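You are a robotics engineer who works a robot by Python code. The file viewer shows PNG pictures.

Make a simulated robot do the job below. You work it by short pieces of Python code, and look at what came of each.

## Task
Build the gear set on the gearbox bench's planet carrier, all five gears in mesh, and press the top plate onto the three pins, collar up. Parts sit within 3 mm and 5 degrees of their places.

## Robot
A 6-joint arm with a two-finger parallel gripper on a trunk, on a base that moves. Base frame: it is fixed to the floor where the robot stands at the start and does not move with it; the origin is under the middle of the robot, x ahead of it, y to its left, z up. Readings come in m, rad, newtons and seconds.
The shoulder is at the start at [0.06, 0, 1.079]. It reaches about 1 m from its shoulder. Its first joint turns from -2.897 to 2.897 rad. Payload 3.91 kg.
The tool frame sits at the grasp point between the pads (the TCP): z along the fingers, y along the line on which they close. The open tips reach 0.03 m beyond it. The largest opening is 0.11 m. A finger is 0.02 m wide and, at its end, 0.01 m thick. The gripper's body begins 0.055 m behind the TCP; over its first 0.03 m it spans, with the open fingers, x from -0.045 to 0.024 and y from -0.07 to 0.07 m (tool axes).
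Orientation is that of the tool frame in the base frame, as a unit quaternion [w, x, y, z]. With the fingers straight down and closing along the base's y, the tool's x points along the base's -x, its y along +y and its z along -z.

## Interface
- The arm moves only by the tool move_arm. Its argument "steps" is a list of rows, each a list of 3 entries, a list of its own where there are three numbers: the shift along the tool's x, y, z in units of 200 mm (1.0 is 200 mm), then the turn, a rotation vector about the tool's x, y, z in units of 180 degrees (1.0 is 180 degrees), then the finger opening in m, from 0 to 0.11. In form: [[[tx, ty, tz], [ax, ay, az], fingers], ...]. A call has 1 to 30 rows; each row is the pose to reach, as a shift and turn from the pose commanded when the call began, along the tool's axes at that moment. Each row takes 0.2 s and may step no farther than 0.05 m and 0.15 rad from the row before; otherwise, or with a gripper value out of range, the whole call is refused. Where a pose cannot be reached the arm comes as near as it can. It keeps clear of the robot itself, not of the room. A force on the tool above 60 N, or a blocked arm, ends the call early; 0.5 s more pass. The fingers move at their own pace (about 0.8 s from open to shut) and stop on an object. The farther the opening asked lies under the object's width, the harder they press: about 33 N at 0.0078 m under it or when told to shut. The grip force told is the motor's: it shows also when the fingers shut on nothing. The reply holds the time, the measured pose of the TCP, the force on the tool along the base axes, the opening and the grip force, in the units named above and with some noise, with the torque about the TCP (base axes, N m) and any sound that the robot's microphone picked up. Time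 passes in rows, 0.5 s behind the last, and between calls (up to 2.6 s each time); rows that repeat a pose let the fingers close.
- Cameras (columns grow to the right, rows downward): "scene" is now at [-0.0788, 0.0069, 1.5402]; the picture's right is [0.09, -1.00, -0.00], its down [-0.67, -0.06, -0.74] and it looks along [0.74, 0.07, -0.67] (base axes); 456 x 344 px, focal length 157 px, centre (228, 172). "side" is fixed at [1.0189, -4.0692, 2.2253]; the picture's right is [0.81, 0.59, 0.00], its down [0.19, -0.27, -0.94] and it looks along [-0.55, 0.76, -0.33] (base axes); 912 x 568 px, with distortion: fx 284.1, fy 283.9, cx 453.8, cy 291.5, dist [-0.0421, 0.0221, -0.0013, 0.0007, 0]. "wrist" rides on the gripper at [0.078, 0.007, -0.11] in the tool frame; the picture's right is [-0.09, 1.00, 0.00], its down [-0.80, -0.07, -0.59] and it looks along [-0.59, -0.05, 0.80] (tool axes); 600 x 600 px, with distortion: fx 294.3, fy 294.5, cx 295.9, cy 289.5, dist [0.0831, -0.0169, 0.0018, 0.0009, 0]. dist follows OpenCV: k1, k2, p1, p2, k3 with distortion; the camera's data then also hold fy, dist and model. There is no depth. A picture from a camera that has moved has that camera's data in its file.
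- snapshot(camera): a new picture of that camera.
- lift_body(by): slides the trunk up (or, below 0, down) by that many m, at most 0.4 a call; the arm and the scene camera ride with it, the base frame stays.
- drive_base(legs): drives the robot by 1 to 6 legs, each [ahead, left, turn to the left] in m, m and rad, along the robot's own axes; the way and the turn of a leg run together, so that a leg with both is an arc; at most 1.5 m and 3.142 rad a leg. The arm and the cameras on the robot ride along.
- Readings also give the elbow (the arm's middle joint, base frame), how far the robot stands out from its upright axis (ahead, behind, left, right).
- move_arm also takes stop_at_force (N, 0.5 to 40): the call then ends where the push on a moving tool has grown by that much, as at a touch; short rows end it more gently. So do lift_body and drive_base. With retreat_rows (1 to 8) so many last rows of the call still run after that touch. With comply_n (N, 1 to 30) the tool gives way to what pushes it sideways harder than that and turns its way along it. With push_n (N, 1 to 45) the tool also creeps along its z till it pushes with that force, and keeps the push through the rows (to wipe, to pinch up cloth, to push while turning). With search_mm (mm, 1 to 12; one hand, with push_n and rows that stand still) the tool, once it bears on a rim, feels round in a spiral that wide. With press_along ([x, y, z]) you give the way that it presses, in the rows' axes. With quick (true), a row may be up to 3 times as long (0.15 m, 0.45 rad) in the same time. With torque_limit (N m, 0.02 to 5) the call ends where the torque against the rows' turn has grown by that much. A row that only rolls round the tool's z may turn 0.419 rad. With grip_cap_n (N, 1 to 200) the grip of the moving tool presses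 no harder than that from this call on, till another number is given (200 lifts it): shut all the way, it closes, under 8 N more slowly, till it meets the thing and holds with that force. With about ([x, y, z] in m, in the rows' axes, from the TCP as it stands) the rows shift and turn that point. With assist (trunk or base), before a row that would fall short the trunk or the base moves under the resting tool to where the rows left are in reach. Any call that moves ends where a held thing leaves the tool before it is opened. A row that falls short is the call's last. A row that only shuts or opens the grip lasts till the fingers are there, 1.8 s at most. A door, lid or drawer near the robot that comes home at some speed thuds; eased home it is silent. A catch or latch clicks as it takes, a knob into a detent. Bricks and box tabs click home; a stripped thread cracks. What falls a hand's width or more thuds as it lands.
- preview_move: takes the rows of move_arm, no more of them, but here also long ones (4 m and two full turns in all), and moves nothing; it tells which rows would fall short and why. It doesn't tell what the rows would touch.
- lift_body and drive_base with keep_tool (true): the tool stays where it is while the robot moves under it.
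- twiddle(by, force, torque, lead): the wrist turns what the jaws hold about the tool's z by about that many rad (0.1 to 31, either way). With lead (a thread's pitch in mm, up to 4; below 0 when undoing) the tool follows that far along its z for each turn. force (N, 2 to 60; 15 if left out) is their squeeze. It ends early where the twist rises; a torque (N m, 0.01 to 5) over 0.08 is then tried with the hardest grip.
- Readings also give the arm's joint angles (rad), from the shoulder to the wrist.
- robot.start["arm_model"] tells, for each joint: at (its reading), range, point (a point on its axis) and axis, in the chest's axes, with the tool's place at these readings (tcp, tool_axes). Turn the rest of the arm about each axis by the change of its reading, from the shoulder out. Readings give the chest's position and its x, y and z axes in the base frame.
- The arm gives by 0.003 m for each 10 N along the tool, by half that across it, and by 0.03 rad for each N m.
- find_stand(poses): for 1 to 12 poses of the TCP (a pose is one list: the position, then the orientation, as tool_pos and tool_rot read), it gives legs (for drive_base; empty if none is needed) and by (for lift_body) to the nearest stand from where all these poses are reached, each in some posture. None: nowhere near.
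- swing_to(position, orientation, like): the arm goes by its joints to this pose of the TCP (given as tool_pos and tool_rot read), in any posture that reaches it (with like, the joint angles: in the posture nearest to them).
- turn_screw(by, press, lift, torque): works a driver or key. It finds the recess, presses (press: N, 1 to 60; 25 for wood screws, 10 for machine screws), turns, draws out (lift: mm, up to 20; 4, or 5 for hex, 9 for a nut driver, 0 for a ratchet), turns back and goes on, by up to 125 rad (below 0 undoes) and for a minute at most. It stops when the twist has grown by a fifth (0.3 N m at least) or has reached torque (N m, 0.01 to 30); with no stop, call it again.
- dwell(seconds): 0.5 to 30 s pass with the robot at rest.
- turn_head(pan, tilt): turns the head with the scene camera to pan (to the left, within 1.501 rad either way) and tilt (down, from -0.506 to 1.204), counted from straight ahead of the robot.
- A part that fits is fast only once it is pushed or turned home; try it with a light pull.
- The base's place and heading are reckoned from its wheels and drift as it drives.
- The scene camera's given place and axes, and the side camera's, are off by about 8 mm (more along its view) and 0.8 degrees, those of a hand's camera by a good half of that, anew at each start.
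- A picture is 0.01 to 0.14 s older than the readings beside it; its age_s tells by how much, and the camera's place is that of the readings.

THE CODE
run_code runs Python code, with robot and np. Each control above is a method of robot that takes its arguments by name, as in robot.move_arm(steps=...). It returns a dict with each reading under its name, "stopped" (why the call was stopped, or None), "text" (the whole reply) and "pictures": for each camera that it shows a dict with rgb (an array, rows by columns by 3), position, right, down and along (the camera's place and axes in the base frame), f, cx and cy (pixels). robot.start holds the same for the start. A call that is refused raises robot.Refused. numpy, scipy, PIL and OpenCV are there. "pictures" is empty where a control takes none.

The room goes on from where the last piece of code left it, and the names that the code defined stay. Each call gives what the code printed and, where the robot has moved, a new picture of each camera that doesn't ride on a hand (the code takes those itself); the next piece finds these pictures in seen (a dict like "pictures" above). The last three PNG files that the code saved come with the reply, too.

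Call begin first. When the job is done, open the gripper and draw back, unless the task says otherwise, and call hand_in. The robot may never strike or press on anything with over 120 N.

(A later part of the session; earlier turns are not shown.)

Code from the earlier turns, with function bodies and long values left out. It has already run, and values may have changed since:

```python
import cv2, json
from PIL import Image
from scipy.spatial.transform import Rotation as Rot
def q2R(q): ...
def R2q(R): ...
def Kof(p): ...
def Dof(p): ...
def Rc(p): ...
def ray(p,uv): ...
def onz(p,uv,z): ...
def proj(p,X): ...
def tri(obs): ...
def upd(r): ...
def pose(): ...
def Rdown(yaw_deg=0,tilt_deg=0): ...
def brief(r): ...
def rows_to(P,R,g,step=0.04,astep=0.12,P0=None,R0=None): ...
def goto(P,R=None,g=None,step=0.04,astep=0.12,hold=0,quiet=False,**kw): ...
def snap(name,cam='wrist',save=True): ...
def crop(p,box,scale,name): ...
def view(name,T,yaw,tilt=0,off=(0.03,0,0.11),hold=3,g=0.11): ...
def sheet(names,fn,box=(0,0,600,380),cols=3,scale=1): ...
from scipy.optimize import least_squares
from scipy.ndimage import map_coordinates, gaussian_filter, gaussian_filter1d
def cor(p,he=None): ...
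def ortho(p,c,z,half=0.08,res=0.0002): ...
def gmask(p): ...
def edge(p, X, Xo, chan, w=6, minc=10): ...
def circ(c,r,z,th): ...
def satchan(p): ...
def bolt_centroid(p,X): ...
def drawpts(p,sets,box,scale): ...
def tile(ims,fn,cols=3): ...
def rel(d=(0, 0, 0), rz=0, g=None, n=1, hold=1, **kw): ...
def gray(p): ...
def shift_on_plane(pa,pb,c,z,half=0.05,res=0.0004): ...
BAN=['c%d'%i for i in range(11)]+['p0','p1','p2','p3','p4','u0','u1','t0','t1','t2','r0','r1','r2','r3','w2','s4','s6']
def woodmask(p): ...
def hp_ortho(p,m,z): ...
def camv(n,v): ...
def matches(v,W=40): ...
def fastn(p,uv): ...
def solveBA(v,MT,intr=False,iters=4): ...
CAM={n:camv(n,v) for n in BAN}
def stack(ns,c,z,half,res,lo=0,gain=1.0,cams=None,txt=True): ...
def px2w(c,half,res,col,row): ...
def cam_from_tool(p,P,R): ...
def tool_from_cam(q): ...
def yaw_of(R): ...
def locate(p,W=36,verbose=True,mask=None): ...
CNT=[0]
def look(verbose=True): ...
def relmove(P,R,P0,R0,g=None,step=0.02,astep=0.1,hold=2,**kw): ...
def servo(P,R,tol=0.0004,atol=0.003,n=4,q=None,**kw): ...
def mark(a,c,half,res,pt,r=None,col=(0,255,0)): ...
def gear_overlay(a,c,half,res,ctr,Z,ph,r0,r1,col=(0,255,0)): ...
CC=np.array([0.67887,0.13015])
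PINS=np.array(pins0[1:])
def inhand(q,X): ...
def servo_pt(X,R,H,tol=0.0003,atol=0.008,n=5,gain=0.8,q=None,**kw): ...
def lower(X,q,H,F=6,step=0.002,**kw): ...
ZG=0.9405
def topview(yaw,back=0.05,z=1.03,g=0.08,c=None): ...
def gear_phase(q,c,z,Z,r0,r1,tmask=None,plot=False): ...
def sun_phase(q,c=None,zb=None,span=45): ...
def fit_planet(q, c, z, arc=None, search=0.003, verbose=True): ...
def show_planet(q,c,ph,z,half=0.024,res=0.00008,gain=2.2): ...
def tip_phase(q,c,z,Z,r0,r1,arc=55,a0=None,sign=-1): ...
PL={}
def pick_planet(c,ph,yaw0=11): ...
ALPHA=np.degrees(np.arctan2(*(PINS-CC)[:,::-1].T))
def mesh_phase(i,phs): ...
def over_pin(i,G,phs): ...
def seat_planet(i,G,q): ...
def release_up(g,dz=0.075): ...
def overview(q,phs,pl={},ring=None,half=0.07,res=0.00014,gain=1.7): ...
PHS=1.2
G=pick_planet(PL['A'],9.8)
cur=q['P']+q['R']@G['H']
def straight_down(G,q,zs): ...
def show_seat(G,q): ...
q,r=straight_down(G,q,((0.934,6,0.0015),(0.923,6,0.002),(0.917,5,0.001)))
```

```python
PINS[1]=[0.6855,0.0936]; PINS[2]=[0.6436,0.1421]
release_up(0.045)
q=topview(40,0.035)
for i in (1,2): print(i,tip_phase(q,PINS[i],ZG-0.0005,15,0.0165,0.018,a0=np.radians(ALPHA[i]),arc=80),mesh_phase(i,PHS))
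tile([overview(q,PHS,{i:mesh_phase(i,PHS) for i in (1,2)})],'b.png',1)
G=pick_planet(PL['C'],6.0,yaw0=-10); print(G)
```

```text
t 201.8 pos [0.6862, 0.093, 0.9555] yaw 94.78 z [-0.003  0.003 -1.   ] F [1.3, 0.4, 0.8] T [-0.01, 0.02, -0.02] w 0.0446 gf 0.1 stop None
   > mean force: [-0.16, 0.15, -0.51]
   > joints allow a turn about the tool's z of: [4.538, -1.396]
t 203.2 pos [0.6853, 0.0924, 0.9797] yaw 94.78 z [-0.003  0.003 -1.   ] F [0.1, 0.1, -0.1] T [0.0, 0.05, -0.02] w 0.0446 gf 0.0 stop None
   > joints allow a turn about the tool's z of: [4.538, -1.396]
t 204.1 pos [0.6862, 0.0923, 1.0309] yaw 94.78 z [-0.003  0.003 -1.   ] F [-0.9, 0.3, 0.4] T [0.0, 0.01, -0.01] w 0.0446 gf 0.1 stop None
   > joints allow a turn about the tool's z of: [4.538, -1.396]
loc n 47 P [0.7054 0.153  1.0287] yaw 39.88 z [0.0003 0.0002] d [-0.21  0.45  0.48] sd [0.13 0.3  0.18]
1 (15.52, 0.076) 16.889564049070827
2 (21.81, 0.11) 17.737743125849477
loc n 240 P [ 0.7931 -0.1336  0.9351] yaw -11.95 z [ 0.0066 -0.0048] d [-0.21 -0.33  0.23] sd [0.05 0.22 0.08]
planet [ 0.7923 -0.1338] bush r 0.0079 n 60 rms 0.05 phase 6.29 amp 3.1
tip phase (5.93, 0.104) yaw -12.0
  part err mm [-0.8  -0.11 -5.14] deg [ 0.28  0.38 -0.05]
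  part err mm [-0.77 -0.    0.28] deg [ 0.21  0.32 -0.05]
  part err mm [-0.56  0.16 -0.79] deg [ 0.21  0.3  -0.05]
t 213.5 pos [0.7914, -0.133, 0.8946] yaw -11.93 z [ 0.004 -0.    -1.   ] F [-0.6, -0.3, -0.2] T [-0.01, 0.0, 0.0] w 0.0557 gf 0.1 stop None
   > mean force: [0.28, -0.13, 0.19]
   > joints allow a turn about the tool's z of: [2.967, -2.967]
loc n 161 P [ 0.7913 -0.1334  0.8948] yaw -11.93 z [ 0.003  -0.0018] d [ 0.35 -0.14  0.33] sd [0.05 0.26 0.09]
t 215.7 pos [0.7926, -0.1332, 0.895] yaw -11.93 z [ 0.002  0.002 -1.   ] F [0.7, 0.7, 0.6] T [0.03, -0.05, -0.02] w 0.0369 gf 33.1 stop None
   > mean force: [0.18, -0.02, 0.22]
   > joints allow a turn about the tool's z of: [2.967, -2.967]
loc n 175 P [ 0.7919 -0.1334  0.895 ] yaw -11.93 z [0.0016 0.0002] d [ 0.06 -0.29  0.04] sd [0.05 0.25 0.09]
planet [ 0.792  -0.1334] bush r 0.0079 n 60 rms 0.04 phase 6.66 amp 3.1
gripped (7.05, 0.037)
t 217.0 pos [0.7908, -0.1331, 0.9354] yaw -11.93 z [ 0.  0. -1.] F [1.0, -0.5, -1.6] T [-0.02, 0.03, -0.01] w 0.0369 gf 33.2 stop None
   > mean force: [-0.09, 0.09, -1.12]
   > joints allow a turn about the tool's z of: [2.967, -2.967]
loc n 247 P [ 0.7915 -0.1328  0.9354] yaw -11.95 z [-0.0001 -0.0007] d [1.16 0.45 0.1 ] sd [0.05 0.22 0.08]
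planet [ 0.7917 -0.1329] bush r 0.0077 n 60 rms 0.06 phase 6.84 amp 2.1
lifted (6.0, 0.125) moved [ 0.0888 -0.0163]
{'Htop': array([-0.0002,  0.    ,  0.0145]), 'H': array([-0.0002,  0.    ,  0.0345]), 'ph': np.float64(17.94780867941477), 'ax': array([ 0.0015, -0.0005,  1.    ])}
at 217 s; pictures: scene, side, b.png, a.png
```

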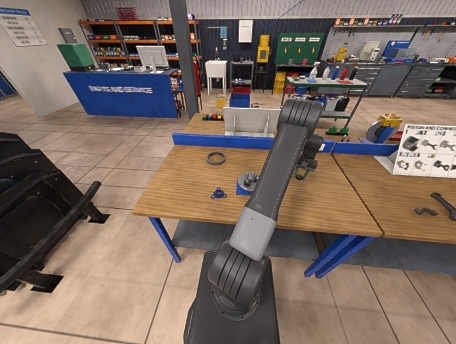

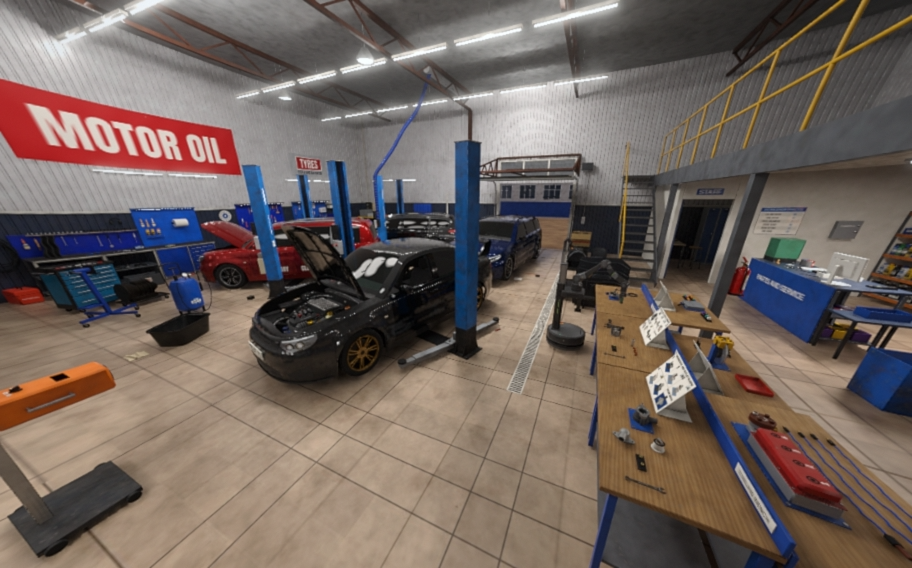

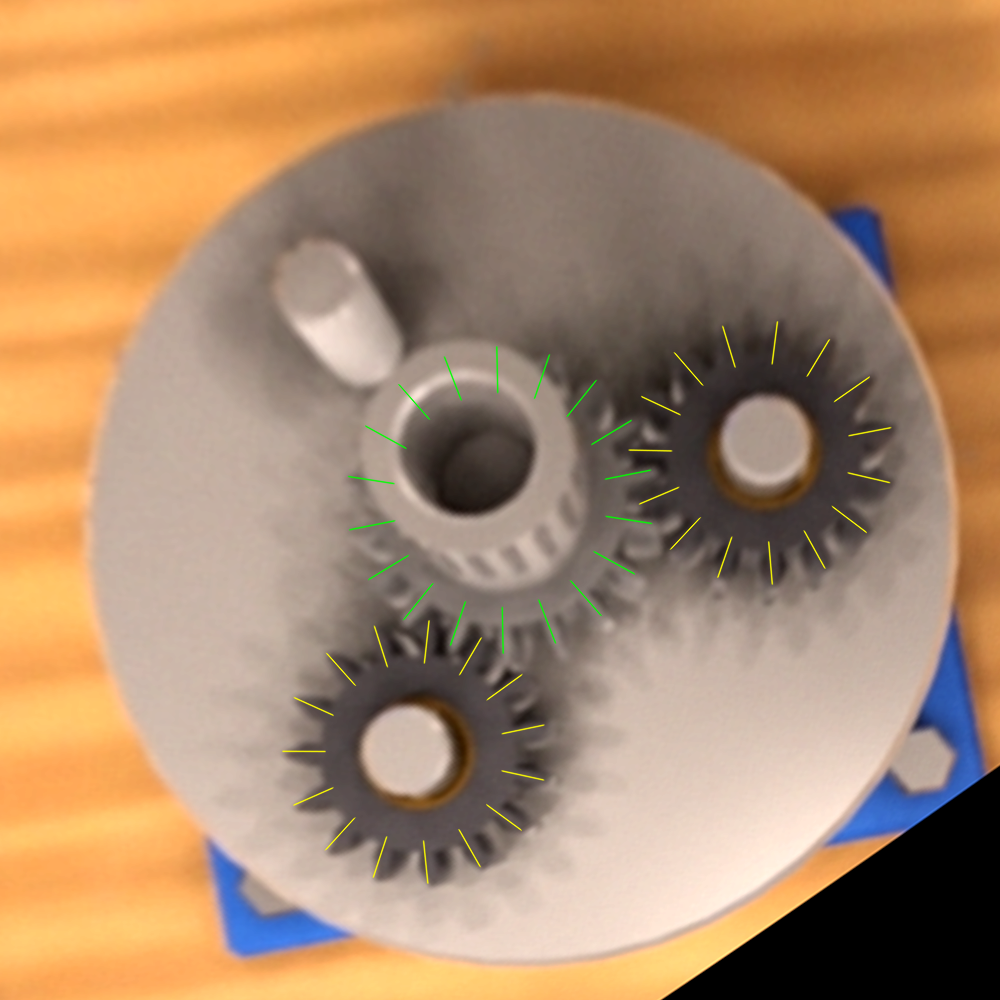

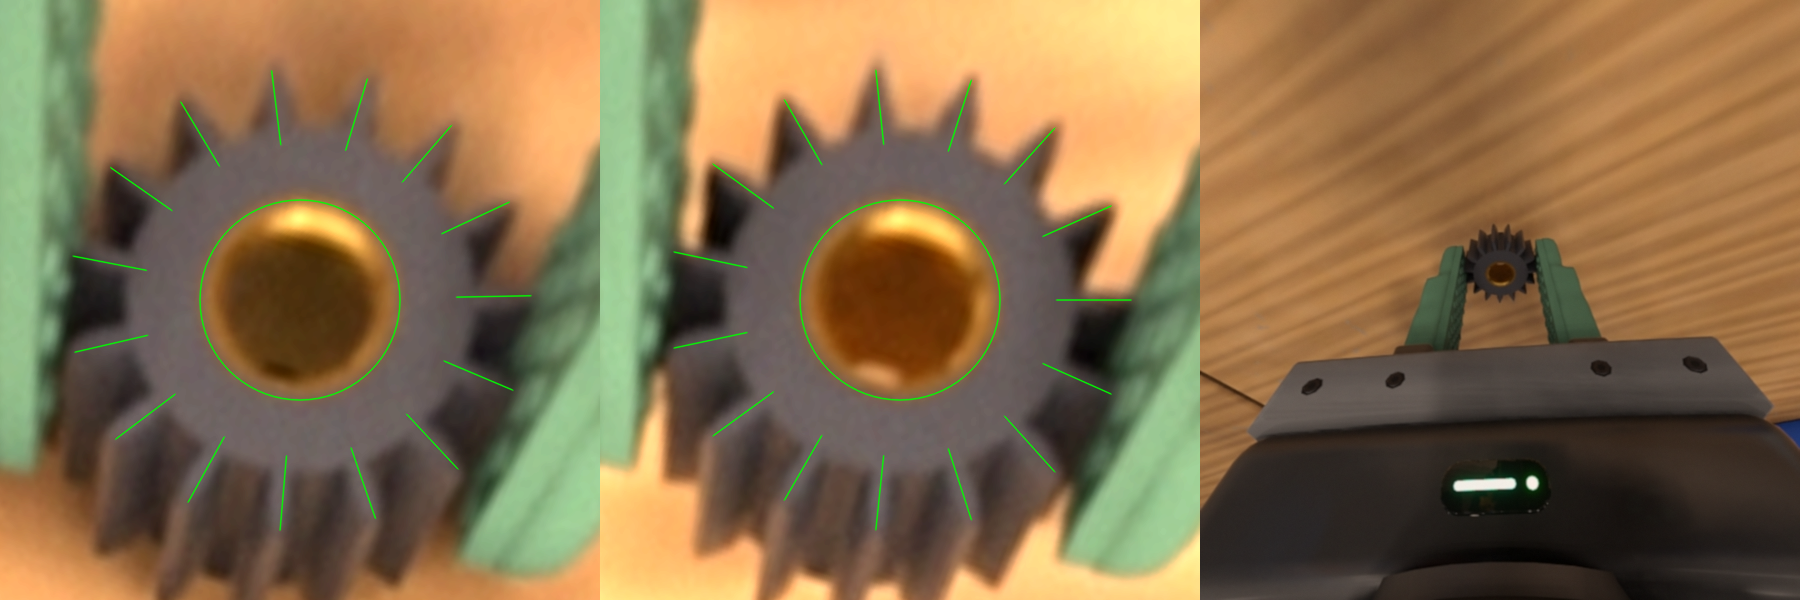

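```python
PINS[0]=[0.7069,0.1543]
q=over_pin(0,G,PHS)
Image.open('a.png').resize((1800,600)).save('a.png')
```

```text
pin 0 planet phase 15.552561228742917 yaw -146.39524745067186 radial -139.54883580511685
  part err mm [  1.18  -1.17 -40.15] deg [-0.05 -0.52  0.1 ]
  part err mm [0.57 0.36 0.56] deg [0.31 0.04 0.08]
  part err mm [ 0.57  0.36 -5.44] deg [0.31 0.04 0.08]
  part err mm [-0.6   0.26  0.1 ] deg [0.23 0.01 0.1 ]
  part err mm [ 0.56 -0.41 -0.26] deg [0.29 0.05 0.08]
  part err mm [ 0.28 -0.07 -0.01] deg [0.29 0.03 0.09]
planet [0.7066 0.1545] bush r 0.0081 n 60 rms 0.06 phase 14.70 amp 0.8
in-hand drift mm [-0.0039  0.0369]
at 228 s; pictures: scene, side, a.png
```

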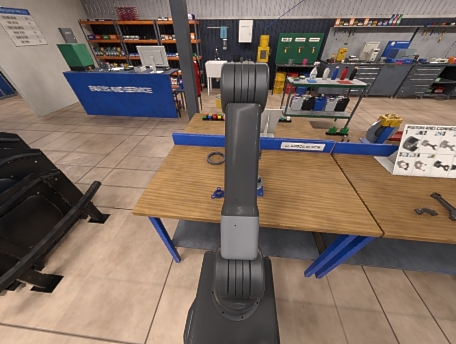

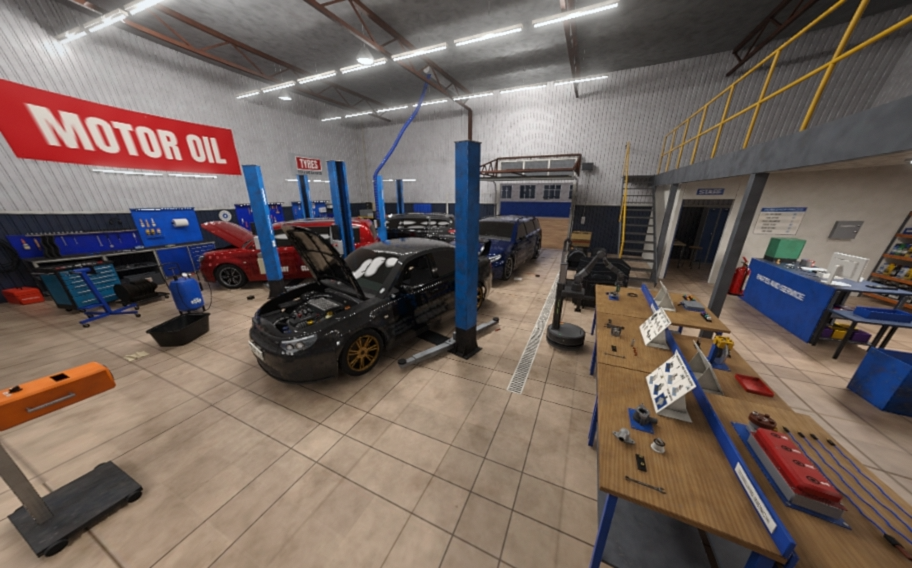

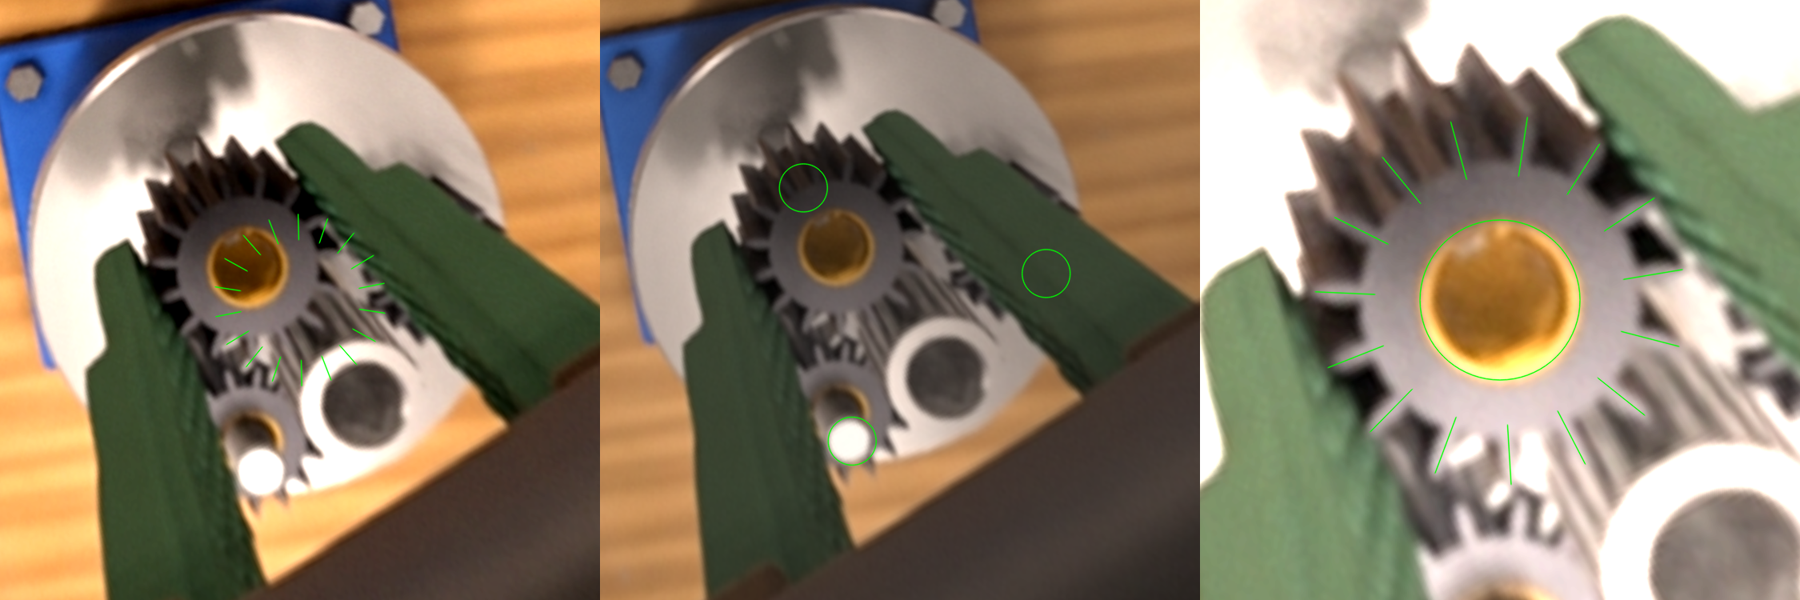

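```python
def bolt_fit(q,c,z=0.8705):
    half=0.012;res=0.0001
    u=proj(q,[[c[0],c[1],z]])[0]
    if not(20<u[0]<580 and 20<u[1]<325): return None
    a=ortho(q,c,z,half,res).astype(float); ch=gaussian_filter((a[...,2]-a[...,0])/(a[...,2]+a[...,0]+10),3)
    m=(ch<0.15).astype(np.uint8); n,lab,st,ce=cv2.connectedComponentsWithStats(m); i=lab[120,120]
    if i==0 or not(6000<st[i,4]<14000) or st[i,2]>150 or st[i,3]>150: return None
    return px2w(c,half,res,*ce[i])
B0=np.array([0.6228,0.1838])-CC
BOLT=[CC+Rot.from_euler('z',90*i,degrees=True).as_matrix()[:2,:2]@B0 for i in range(4)]
for j in range(4):
    o=[(n,bolt_fit(CAM[n],BOLT[j])) for n in BAN if n!='w2']; o=[(n,b) for n,b in o if b is not None]
    print(j,[(n,((b-BOLT[j])*1000).round(1).tolist()) for n,b in o])
    if o: BOLT[j]=np.median([b for n,b in o],0)
print(BOLT,np.mean(BOLT,0))
def boltcheck(q): 
    o=[(j,bolt_fit(q,BOLT[j])) for j in range(4)]; return [(j,((b-BOLT[j])*1000).round(2).tolist()) for j,b in o if b is not None]
for k in range(CNT[0]-3,CNT[0]+1): print(k,boltcheck(CAM['L%d'%k]))
ims=[]
for z in (0.949,0.9505):
    a=ortho(q,PINS[2],z,0.012,0.00004); mark(a,PINS[2],0.012,0.00004,PINS[2],0.005); ims.append(a)
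tile(ims,'a.png',2)
```

```text
0 [('c5', [-2.0, -1.8]), ('c6', [-2.5, -1.3]), ('c8', [-1.2, -1.0]), ('t1', [-1.7, -1.5]), ('s4', [-2.0, -1.0]), ('s6', [-1.9, -1.1])]
1 []
2 []
3 []
[array([0.6209, 0.1826]), array([0.6252, 0.0741]), array([0.7349, 0.0765]), array([0.7325, 0.1862])] [0.6784 0.1298]
63 []
64 []
65 []
66 []
at 228 s; pictures: a.png
```

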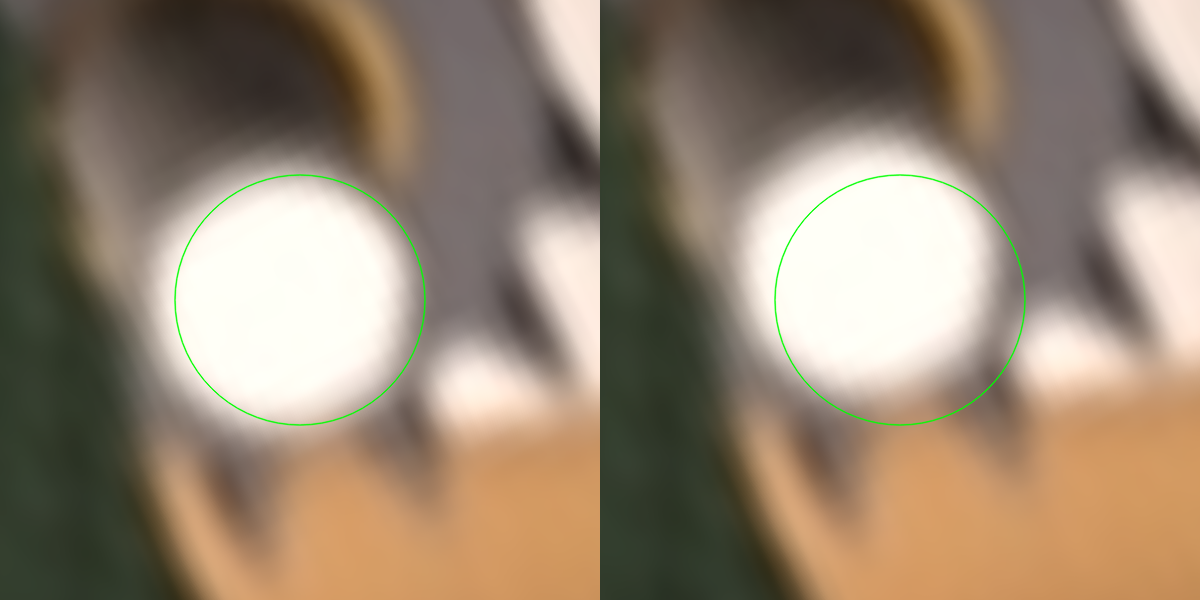

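```python
def bolt_uv(q,c,z):
    half=0.014;res=0.0001; n0=140
    u=proj(q,[[c[0],c[1],z]])[0]
    if not(20<u[0]<580 and 20<u[1]<325): return None
    a=ortho(q,c,z,half,res).astype(float); ch=gaussian_filter((a[...,2]-a[...,0])/(a[...,2]+a[...,0]+10),3)
    m=(ch<0.15).astype(np.uint8); n,lab,st,ce=cv2.connectedComponentsWithStats(m); i=lab[n0,n0]
    if i==0 or not(6000<st[i,4]<16000) or st[i,2]>160 or st[i,3]>160: return None
    return proj(q,[np.r_[px2w(c,half,res,*ce[i]),z]])[0]
g0=np.array([0.6215,0.1827]); g2=2*CC-g0
u_=np.array([np.cos(np.radians(11.2)),np.sin(np.radians(11.2))]); v_=np.array([-u_[1],u_[0]])
a_,b_=(g0-CC)@u_,(g0-CC)@v_; print(a_,b_)
BOLT=[]
for su,sv in ((1,1),(1,-1),(-1,-1),(-1,1)):
    c=CC+su*a_*u_+sv*b_*v_; z=0.872
    for it in range(2):
        o=[(n,bolt_uv(CAM[n],c,z)) for n in BAN if n!='w2']; o=[(n,b) for n,b in o if b is not None]
        if len(o)<2: break
        X,e=tri([(CAM[n],b) for n,b in o]); c=X[:2]; z=X[2]
    print(X.round(5),[(n,e_.tolist()) for (n,b),e_ in zip(o,e)]); BOLT.append(X)
BOLT=np.array(BOLT); print(BOLT.mean(0))
def boltcheck(q):
    o=[(j,bolt_uv(q,BOLT[j],BOLT[j,2])) for j in range(4)]; return [(j,((onz(q,b,BOLT[j,2])-BOLT[j])[:2]*1000).round(2).tolist()) for j,b in o if b is not None]
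for k in list(range(CNT[0]-3,CNT[0]+1))+[12,14,30,32,45,47]: print(k,boltcheck(CAM['L%d'%k]))
```

```text
-0.04607038210577351 0.0626924181430898
[0.6207 0.1824 0.8721] [('c5', [0.4, -0.5]), ('c6', [0.1, 0.5]), ('c8', [0.3, 0.1]), ('t0', [-0.2, -0.2]), ('t1', [-0.1, -0.2]), ('t2', [-0.1, -0.1]), ('s4', [-0.1, 0.2]), ('s6', [-0.1, 0.2])]
[0.644  0.0603 0.8719] [('c4', [-0.2, -0.0]), ('c8', [0.2, -0.0]), ('p0', [0.0, -0.1]), ('p1', [0.1, -0.2]), ('p2', [1.3, 0.0]), ('u0', [0.1, 0.1]), ('u1', [-0.6, -0.2]), ('s4', [-0.2, 0.1])]
[0.7365 0.0781 0.8708] [('c3', [0.1, -0.7]), ('p2', [0.4, -0.3])]
[0.7135 0.2001 0.8707] [('c6', [-0.1, 0.2]), ('c7', [-0.1, -0.2])]
[0.6787 0.1302 0.8714]
63 [(3, [-0.51, 0.02])]
64 [(3, [-0.39, 0.11])]
65 [(3, [-0.45, 0.08])]
66 [(3, [-0.55, 0.15])]
12 [(0, [-0.19, 0.31])]
14 [(0, [-0.09, -0.12])]
30 [(0, [-0.02, -0.03])]
32 [(0, [-0.01, 0.28])]
45 [(1, [-0.13, -0.01]), (2, [0.0, 0.23])]
47 [(1, [-0.1, -0.08]), (2, [-0.03, 0.12])]
at 228 s; pictures: none, as the robot has not moved
```

```python
q,r=lower([0.7068,0.1546,0.9425],q,G['H'],F=7,step=0.0015)
if not r['stopped']: q,r=straight_down(G,q,((0.934,6,0.0015),(0.923,6,0.002),(0.917,5,0.001)))
show_seat(G,q)
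```

```text
t 229.8 pos [0.7078, 0.1536, 0.9769] yaw -146.39 z [ 0.002 -0.006 -1.   ] F [0.2, -0.1, -0.7] T [0.02, 0.0, 0.01] w 0.0369 gf 33.0 stop None
   > mean force: [-0.17, 0.05, -0.85]
   > joints allow a turn about the tool's z of: [0.175, -5.76]
   part at [0.7066 0.1543 0.9433] off [-0.2  -0.26  0.82] yaw -146.48
t 231.8 pos [0.7089, 0.1547, 0.9676] yaw -146.39 z [-0.002 -0.007 -1.   ] F [-3.6, -0.8, -0.4] T [0.01, 0.09, 0.01] w 0.0369 gf 33.1 stop None
   > mean force: [-3.45, -0.94, 0.06]
   > joints allow a turn about the tool's z of: [0.175, -5.76]
   part at [0.7067 0.1544 0.9336] off [ 0.15  0.1  -0.43] yaw -146.48
t 233.6 pos [0.7081, 0.1554, 0.9583] yaw -146.39 z [-0.    -0.006 -1.   ] F [-2.4, -0.7, 0.1] T [-0.02, 0.07, 0.0] w 0.0369 gf 33.0 stop None
   > mean force: [-3.39, -0.53, 0.29]
   > joints allow a turn about the tool's z of: [0.175, -5.76]
   part at [0.7067 0.1545 0.9238] off [-0.09  0.03  0.85] yaw -146.49
t 235.3 pos [0.7081, 0.1545, 0.9554] yaw -146.65 z [-0.    -0.006 -1.   ] F [-0.2, -0.1, -1.3] T [0.0, 0.02, 0.0] w 0.0369 gf 32.6 stop stopped in row 6: the force on the tool changed by as much as was asked; the commanded pose now lies on the row's line, as far along as the tool got
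   > joints allow a turn about the tool's z of: [0.175, -5.76]
   > stopped in row 6: the force on the tool changed by as much as was asked; the commanded pose now lies on the row's line, as far along as the tool got
   part at [0.7068 0.1543 0.9206] off [ 0.14 -0.18  3.61] yaw -146.49
at 235 s; pictures: scene, side, a.png
```

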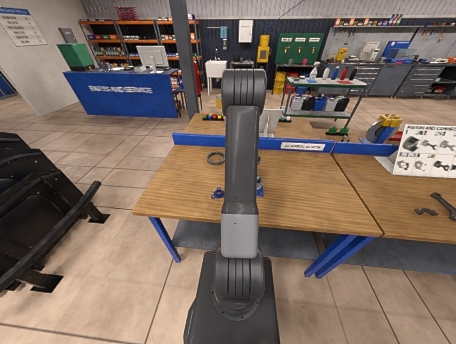

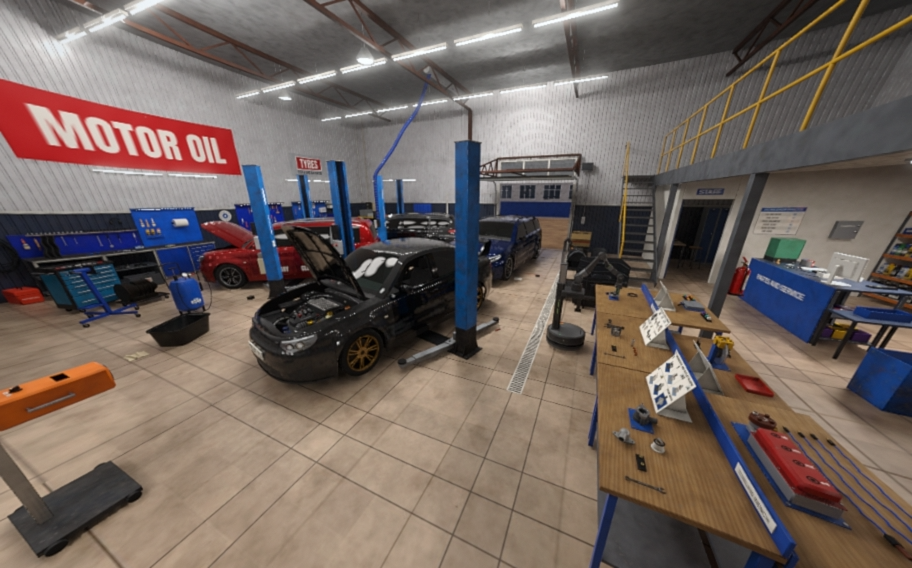

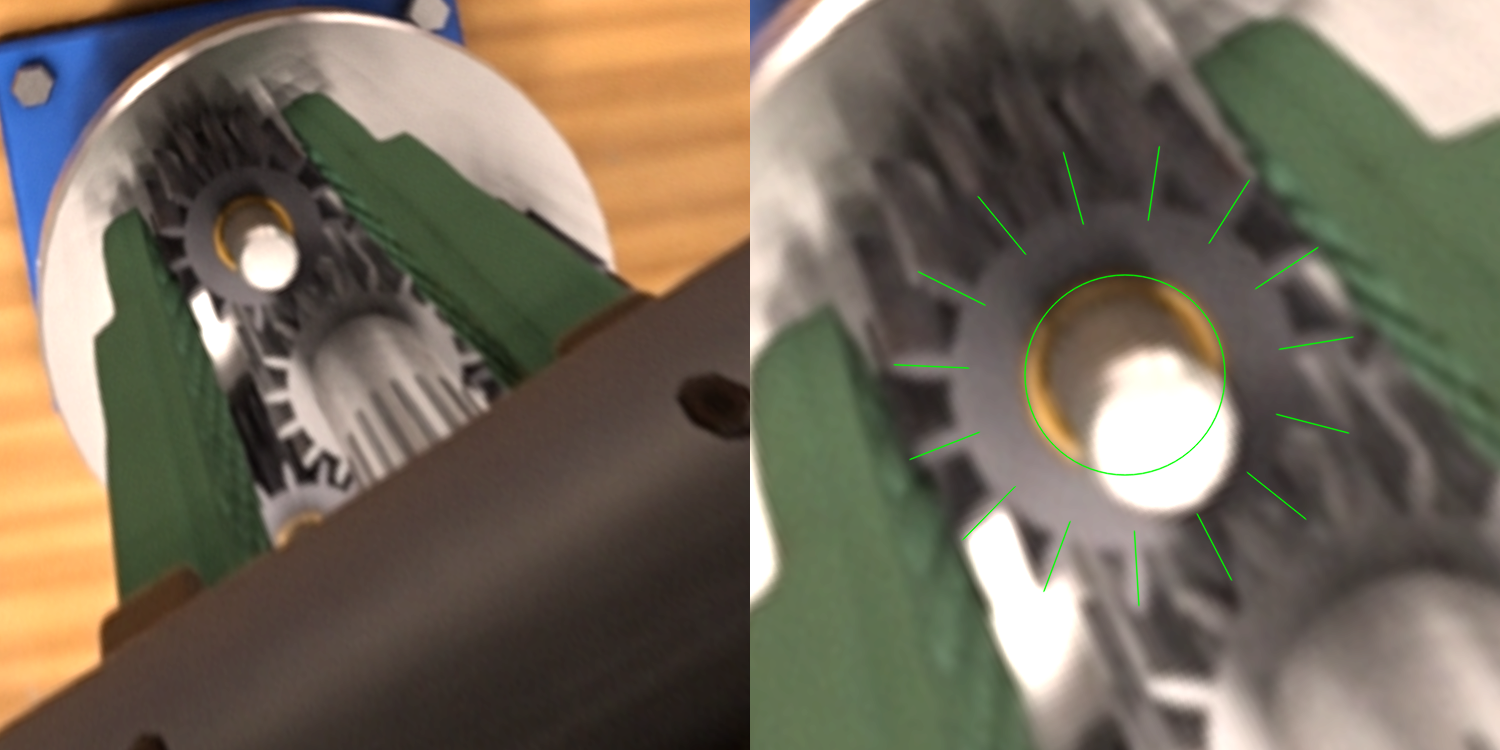

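```python
PINS[0]=[0.7068,0.1544]
CC=PINS.mean(0); ALPHA=np.degrees(np.arctan2(*(PINS-CC)[:,::-1].T)); print(CC,ALPHA,np.linalg.norm(PINS-CC,axis=1))
release_up(0.045)
qs=[topview(-140,0.03),topview(-80,0.03),topview(-20,0.03),topview(40,0.03),topview(100,0.03)]
for k in qs: print([tip_phase(k,PINS[i],ZG-0.0005,15,0.0165,0.018,a0=np.radians(ALPHA[i]),arc=80) for i in range(3)])
print([mesh_phase(i,PHS) for i in range(3)])
a=np.mean([ortho(k,CC,ZG,0.06,0.0001).astype(float) for k in qs],0); a=np.ascontiguousarray(np.clip((a-20)*1.8,0,255).astype(np.uint8))
gear_overlay(a,CC,0.06,0.0001,CC,18,PHS,0.012,0.017)
for i in range(3): gear_overlay(a,CC,0.06,0.0001,PINS[i],15,mesh_phase(i,PHS),0.009,0.014,(255,255,0))
tile([a],'a.png',1)
```

```text
[0.6786 0.13  ] [ 40.8627 -79.3265 160.9946] [0.0372 0.0371 0.0371]
t 236.6 pos [0.7081, 0.1544, 0.9557] yaw -146.54 z [-0.002 -0.007 -1.   ] F [0.8, -0.2, -0.3] T [-0.01, -0.01, -0.03] w 0.0449 gf 0.0 stop None
   > mean force: [-0.19, -0.21, -0.26]
   > joints allow a turn about the tool's z of: [0.175, -5.76]
t 237.9 pos [0.7067, 0.154, 0.9796] yaw -146.54 z [-0.    -0.006 -1.   ] F [0.9, -0.2, -0.4] T [0.0, 0.0, 0.02] w 0.0449 gf 0.1 stop None
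   > joints allow a turn about the tool's z of: [0.175, -5.76]
t 238.7 pos [0.7083, 0.1545, 1.0298] yaw -146.54 z [-0.002 -0.007 -1.   ] F [-0.7, -0.3, -0.7] T [0.01, 0.04, -0.02] w 0.0449 gf 0.0 stop None
   > joints allow a turn about the tool's z of: [0.175, -5.76]
loc n 55 P [0.654  0.1095 1.0292] yaw -139.95 z [0.0059 0.0041] d [ 0.02  0.45 -0.41] sd [0.13 0.32 0.19]
loc n 106 P [0.6853 0.102  1.0294] yaw -79.86 z [-0.0027 -0.0014] d [-0.49 -0.48  0.09] sd [0.15 0.28 0.07]
loc n 73 P [0.7058 0.1184 1.0308] yaw -19.87 z [-0.0036  0.0011] d [-0.05 -0.02  0.58] sd [0.13 0.3  0.18]
loc n 47 P [0.7026 0.1499 1.0314] yaw 39.88 z [0.0012 0.0047] d [ 0.19 -0.17  0.68] sd [0.13 0.3  0.19]
loc n 87 P [0.6734 0.159  1.0312] yaw 99.62 z [ 0.0011 -0.0027] d [-0.3   0.66  0.02] sd [0.15 0.32 0.07]
[(2.61, 0.082), (18.37, 0.181), (17.03, 0.168)]
[(10.23, 0.052), (17.21, 0.09), (13.57, 0.203)]
[(17.23, 0.053), (15.8, 0.081), (15.77, 0.107)]
[(14.63, 0.093), (15.13, 0.063), (20.81, 0.118)]
[(13.19, 0.095), (18.71, 0.087), (20.6, 0.171)]
[np.float64(16.45797126445092), np.float64(16.041592514649565), np.float64(16.748026039226545)]
at 250 s; pictures: scene, side, a.png
```

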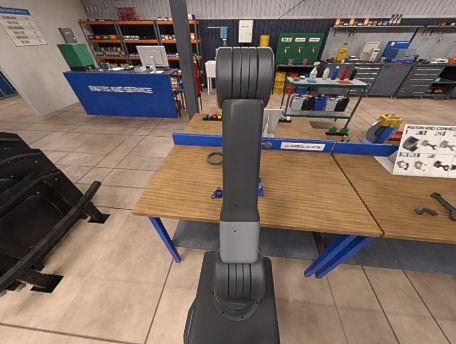

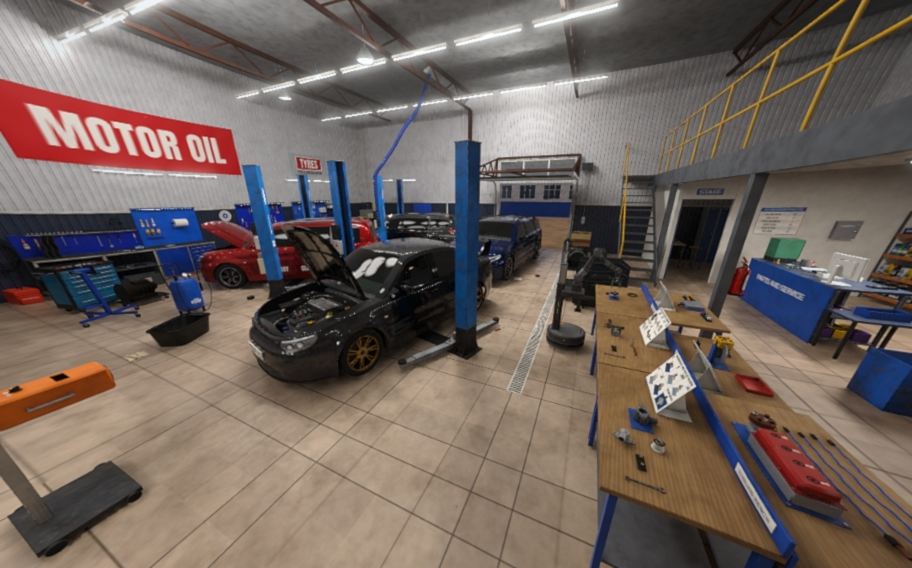

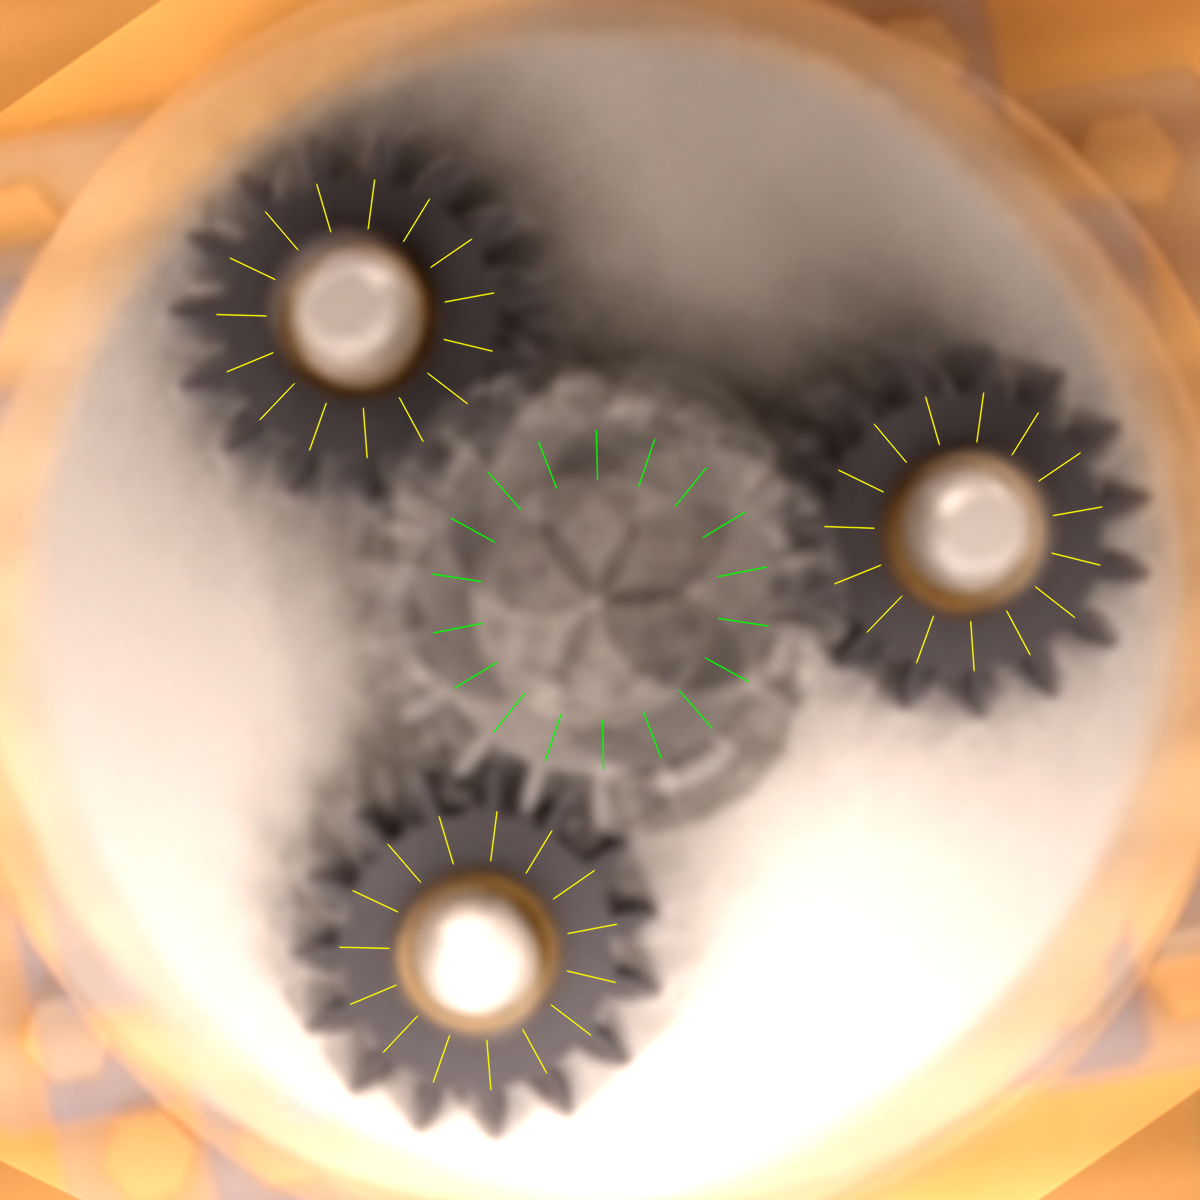

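```python
def ring_pts(C3,Rr,r,th,dz=0): return C3+(np.c_[r*np.cos(th),r*np.sin(th),np.full(len(th),dz)])@Rr.T
def ring_obs(q,C3,Rr,RO=0.066,w=4):
    im=gaussian_filter(q['rgb'].astype(float),(0.5,0.5,0)); ch=(im[...,0]-im[...,2])/(im[...,0]+im[...,2]+10)*300
    th=np.radians(np.arange(0,360,2.)); X=ring_pts(C3,Rr,RO,th)
    u,ok=edge(q,X,ring_pts(C3,Rr,RO+0.001,th),ch,w=w,minc=8)
    gm=gmask(q); ui=np.clip(u.round().astype(int),0,599); ok&=~gm[ui[:,1],ui[:,0]]
    return u[ok]
def to_plane(q,u,C3,Rr):
    d=ray(q,u); n=Rr[:,2]; t=((C3-q['position'])@n)/(d@n); return (q['position']+d*t[:,None]-C3)@Rr
def ring_phase(q,C3,Rr,sect=30):
    g=np.log(gray(q)+5); gm=gmask(q); out=[]
    for a0 in range(0,360,sect//2):
        th=np.radians(a0+np.arange(-sect/2,sect/2,0.125)); U=[proj(q,ring_pts(C3,Rr,r_,th)) for r_ in (0.0553,0.0557,0.0561)]
        ui=U[1].round().astype(int)
        if ui.min()<2 or ui.max()>597 or gm[ui[:,1],ui[:,0]].any(): continue
        pr=np.mean([map_coordinates(g,u[:,::-1].T,order=3) for u in U],0); pr=pr-np.polyval(np.polyfit(th-th.mean(),pr,1),th-th.mean()); w=np.hanning(len(th))
        zz=-(pr*w*np.exp(48j*th)).sum()/w.sum(); out.append((a0,np.degrees(np.angle(zz))/48%7.5,abs(zz)))
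    return np.array(out)
def cmean(o,per=7.5): return np.angle((o[:,2]*np.exp(2j*np.pi*o[:,1]/per)).sum())/2/np.pi*per%per
RC=np.array([0.8791,0.4041,0.8805])
for n in ['r0','r1','r2','r3']:
    q=CAM[n]; u=ring_obs(q,RC,np.eye(3)); X=to_plane(q,u,RC,np.eye(3))
    f=least_squares(lambda v:(np.linalg.norm(X[:,:2]-v[:2],axis=1)-v[2])*1000,[0,0,0.066],loss='soft_l1',f_scale=0.15,x_scale=0.001)
    C3=RC+np.r_[f.x[:2],0]; o=ring_phase(q,C3,np.eye(3)); print(n,C3,f.x[2].round(5),len(u),f.fun.std().round(2),'gap phase %.2f'%cmean(o),o[:,1].round(1))
```

```text
r0 [0.8792 0.4037 0.8805] 0.06595 180 0.38 gap phase 4.26 [5.  4.9 5.1 5.3 5.6 5.3 4.9 4.7 4.4 4.2 4.1 3.7 4.1 3.9 3.8 4.1 3.9 3.9 3.9 3.7 3.7 3.9 3.8 3.9]
r1 [0.8793 0.4035 0.8805] 0.06598 180 0.23 gap phase 4.32 [4.6 4.9 5.  4.9 5.  4.9 4.6 4.5 4.4 4.3 4.2 4.1 4.1 4.1 4.1 4.  3.9 4.2 4.2 3.7 4.1 4.  3.9 4.5]
r2 [0.8792 0.4047 0.8805] 0.066 180 0.22 gap phase 4.34 [4.1 4.7 5.4 5.1 4.8 4.8 4.6 4.5 4.6 4.4 4.5 4.6 4.4 4.4 4.2 4.1 3.9 3.8 3.7 3.8 3.7 3.6 3.6 4.1]
r3 [0.8789 0.4039 0.8805] 0.06559 180 0.29 gap phase 4.36 [5.1 5.1 5.  5.  5.2 5.1 4.6 4.5 4.3 4.2 4.1 3.7 2.8 3.7 4.  4.3 4.3 4.3 4.3 4.2 4.  4.  3.9 4.6]
at 250 s; pictures: none, as the robot has not moved
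```

```python
RC=np.array([0.8792,0.4039,0.8805]); beta=np.radians(203.1); RP=0.0588
def fit_ring_flat(q,C3):
    for it in range(2):
        u=ring_obs(q,C3,np.eye(3)); X=to_plane(q,u,C3,np.eye(3))
        f=least_squares(lambda v:(np.linalg.norm(X[:,:2]-v[:2],axis=1)-0.066)*1000,[0,0],loss='soft_l1',f_scale=0.15,x_scale=0.001); C3=C3+np.r_[f.x,0]
    o=ring_phase(q,C3,np.eye(3)); print('ring',C3,len(u),np.median(np.abs(f.fun)).round(2),'gap phase %.2f'%cmean(o)); return C3,cmean(o)
Rr_=Rdown(-66.9); gp=RC[:2]+RP*np.array([np.cos(beta),np.sin(beta)])
goto([0.70,0.2,1.04],Rdown(20),quiet=True)
goto([*gp,1.03],Rr_,g=0.036,quiet=True)
goto([*gp,0.93],Rr_,g=0.036,hold=2)
q=look(); RC,php=fit_ring_flat(q,RC); gp=RC[:2]+RP*np.array([np.cos(beta),np.sin(beta)])
q=servo_pt([*gp,0.922],Rr_,np.zeros(3),tol=0.0005,n=3,q=q)
RC,php=fit_ring_flat(q,RC)
tile([drawpts(q,[(proj(q,ring_pts(RC,np.eye(3),0.066,np.radians(np.arange(0,360,3.)))),(0,255,0))],(200,80,600,380),3)],'a.png',1)
```

```text
t 257.6 pos [0.8262, 0.3807, 0.9283] yaw -67.16 z [ 0.001  0.002 -1.   ] F [-0.5, 0.7, 0.0] T [-0.02, -0.02, -0.01] w 0.0356 gf 0.0 stop None
   > mean force: [0.07, 0.29, -0.2]
   > joints allow a turn about the tool's z of: [1.222, -4.712]
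loc n 187 P [0.8252 0.38   0.9297] yaw -67.20 z [-0.0009  0.0009] d [-0.87 -0.28  0.25] sd [0.06 0.22 0.05]
ring [0.8793 0.4042 0.8805] 159 0.19 gap phase 4.53
  part err mm [-0.02  1.11 -7.75] deg [-0.05 -0.05  0.3 ]
  part err mm [0.18 0.45 0.34] deg [-0.05 -0.06  0.32]
ring [0.8793 0.4043 0.8805] 159 0.16 gap phase 4.54
at 258 s; pictures: scene, side, a.png
```

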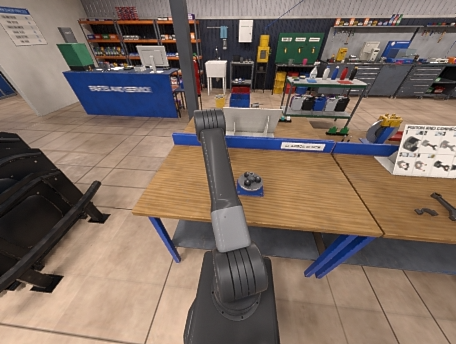

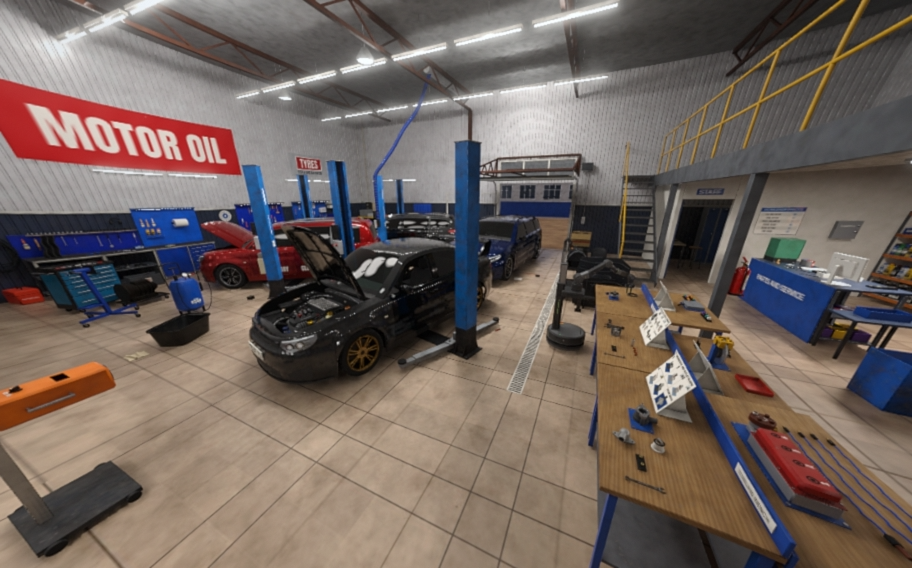

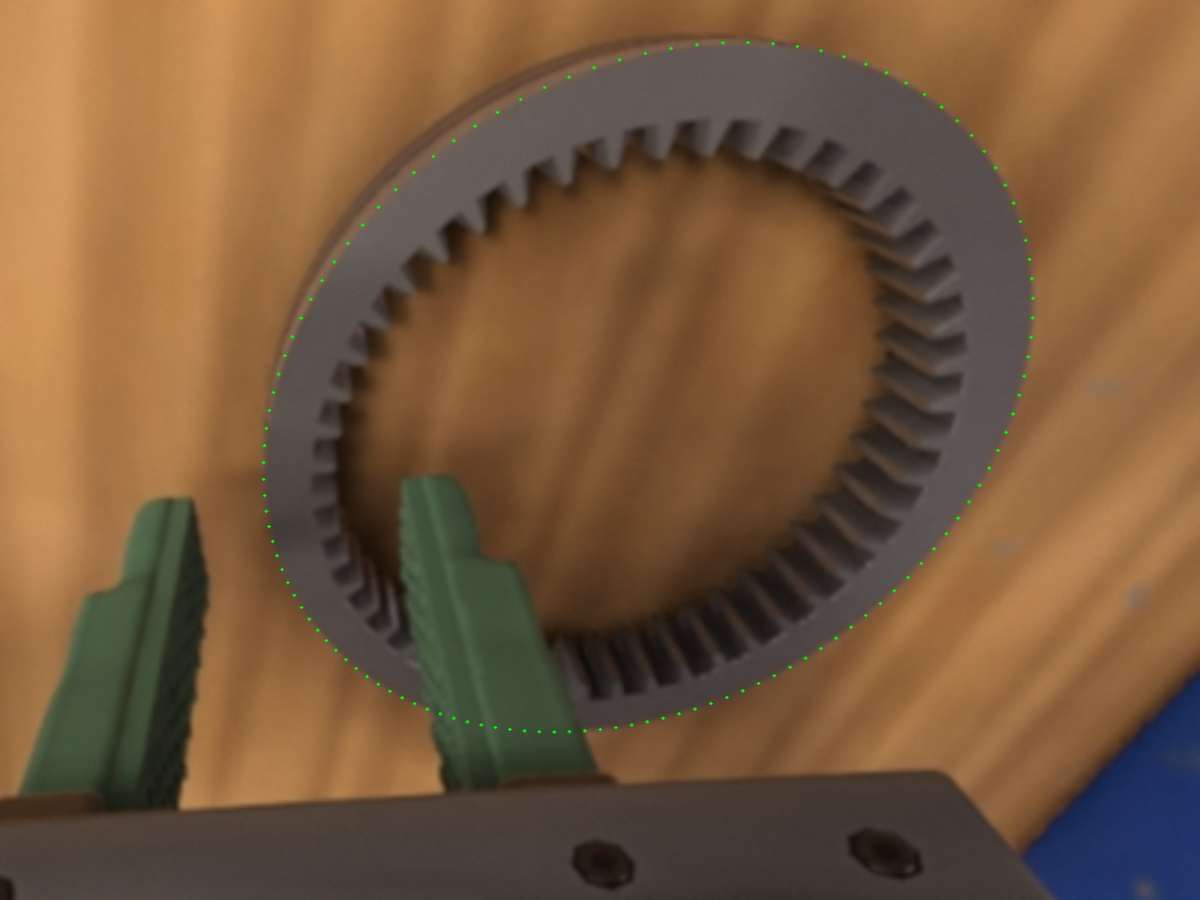

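```python
r=relmove([*gp,0.8928],q['R'],q['P'],q['R'],step=0.004,stop_at_force=6); brief(r)
q=look()
r=rel(g=0.0,hold=6,grip_cap_n=200); brief(r)
qg=look(); RCg,phg=fit_ring_flat(qg,RC)
r=rel((0,0,-0.015),n=8,hold=3); brief(r)
q=look()
tile([drawpts(k,[(proj(qg,ring_pts(RCg,np.eye(3),0.066,np.radians(np.arange(0,360,3.)))),(0,255,0))],(250,80,600,380),2.6) for k in (qg,q)],'a.png',2)
```

```text
t 260.4 pos [0.824, 0.3816, 0.8938] yaw -67.16 z [ 0.001  0.002 -1.   ] F [0.0, 0.2, -0.5] T [-0.01, 0.0, -0.01] w 0.0356 gf 0.0 stop None
   > mean force: [0.33, 0.07, 0.21]
   > joints allow a turn about the tool's z of: [1.222, -4.712]
loc n 97 P [0.8246 0.3816 0.8933] yaw -67.23 z [0.0001 0.0014] d [0.11 0.06 0.47] sd [0.07 0.28 0.14]
t 262.4 pos [0.8239, 0.3821, 0.8938] yaw -67.16 z [ 0.001  0.002 -1.   ] F [-1.1, 0.9, 1.0] T [0.03, -0.06, -0.01] w 0.0138 gf 33.3 stop None
   > mean force: [-0.4, 0.88, -0.03]
   > joints allow a turn about the tool's z of: [1.222, -4.712]
loc n 105 P [0.8245 0.3824 0.8934] yaw -67.19 z [-0.0007  0.0013] d [-0.18 -0.08  0.  ] sd [0.06 0.26 0.14]
ring [0.8795 0.4043 0.8805] 116 0.07 gap phase 4.87
t 264.7 pos [0.8254, 0.3829, 0.9074] yaw -67.16 z [ 0.001 -0.006 -1.   ] F [0.1, 0.4, -7.1] T [-0.15, 0.37, -0.03] w 0.0138 gf 33.7 stop None
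   > mean force: [-0.06, -0.21, -6.57]
   > joints allow a turn about the tool's z of: [1.222, -4.712]
loc n 135 P [0.8244 0.3824 0.908 ] yaw -67.11 z [ 0.0009 -0.005 ] d [-1.03 -0.42 -0.  ] sd [0.06 0.24 0.14]
at 265 s; pictures: scene, side, a.png
```

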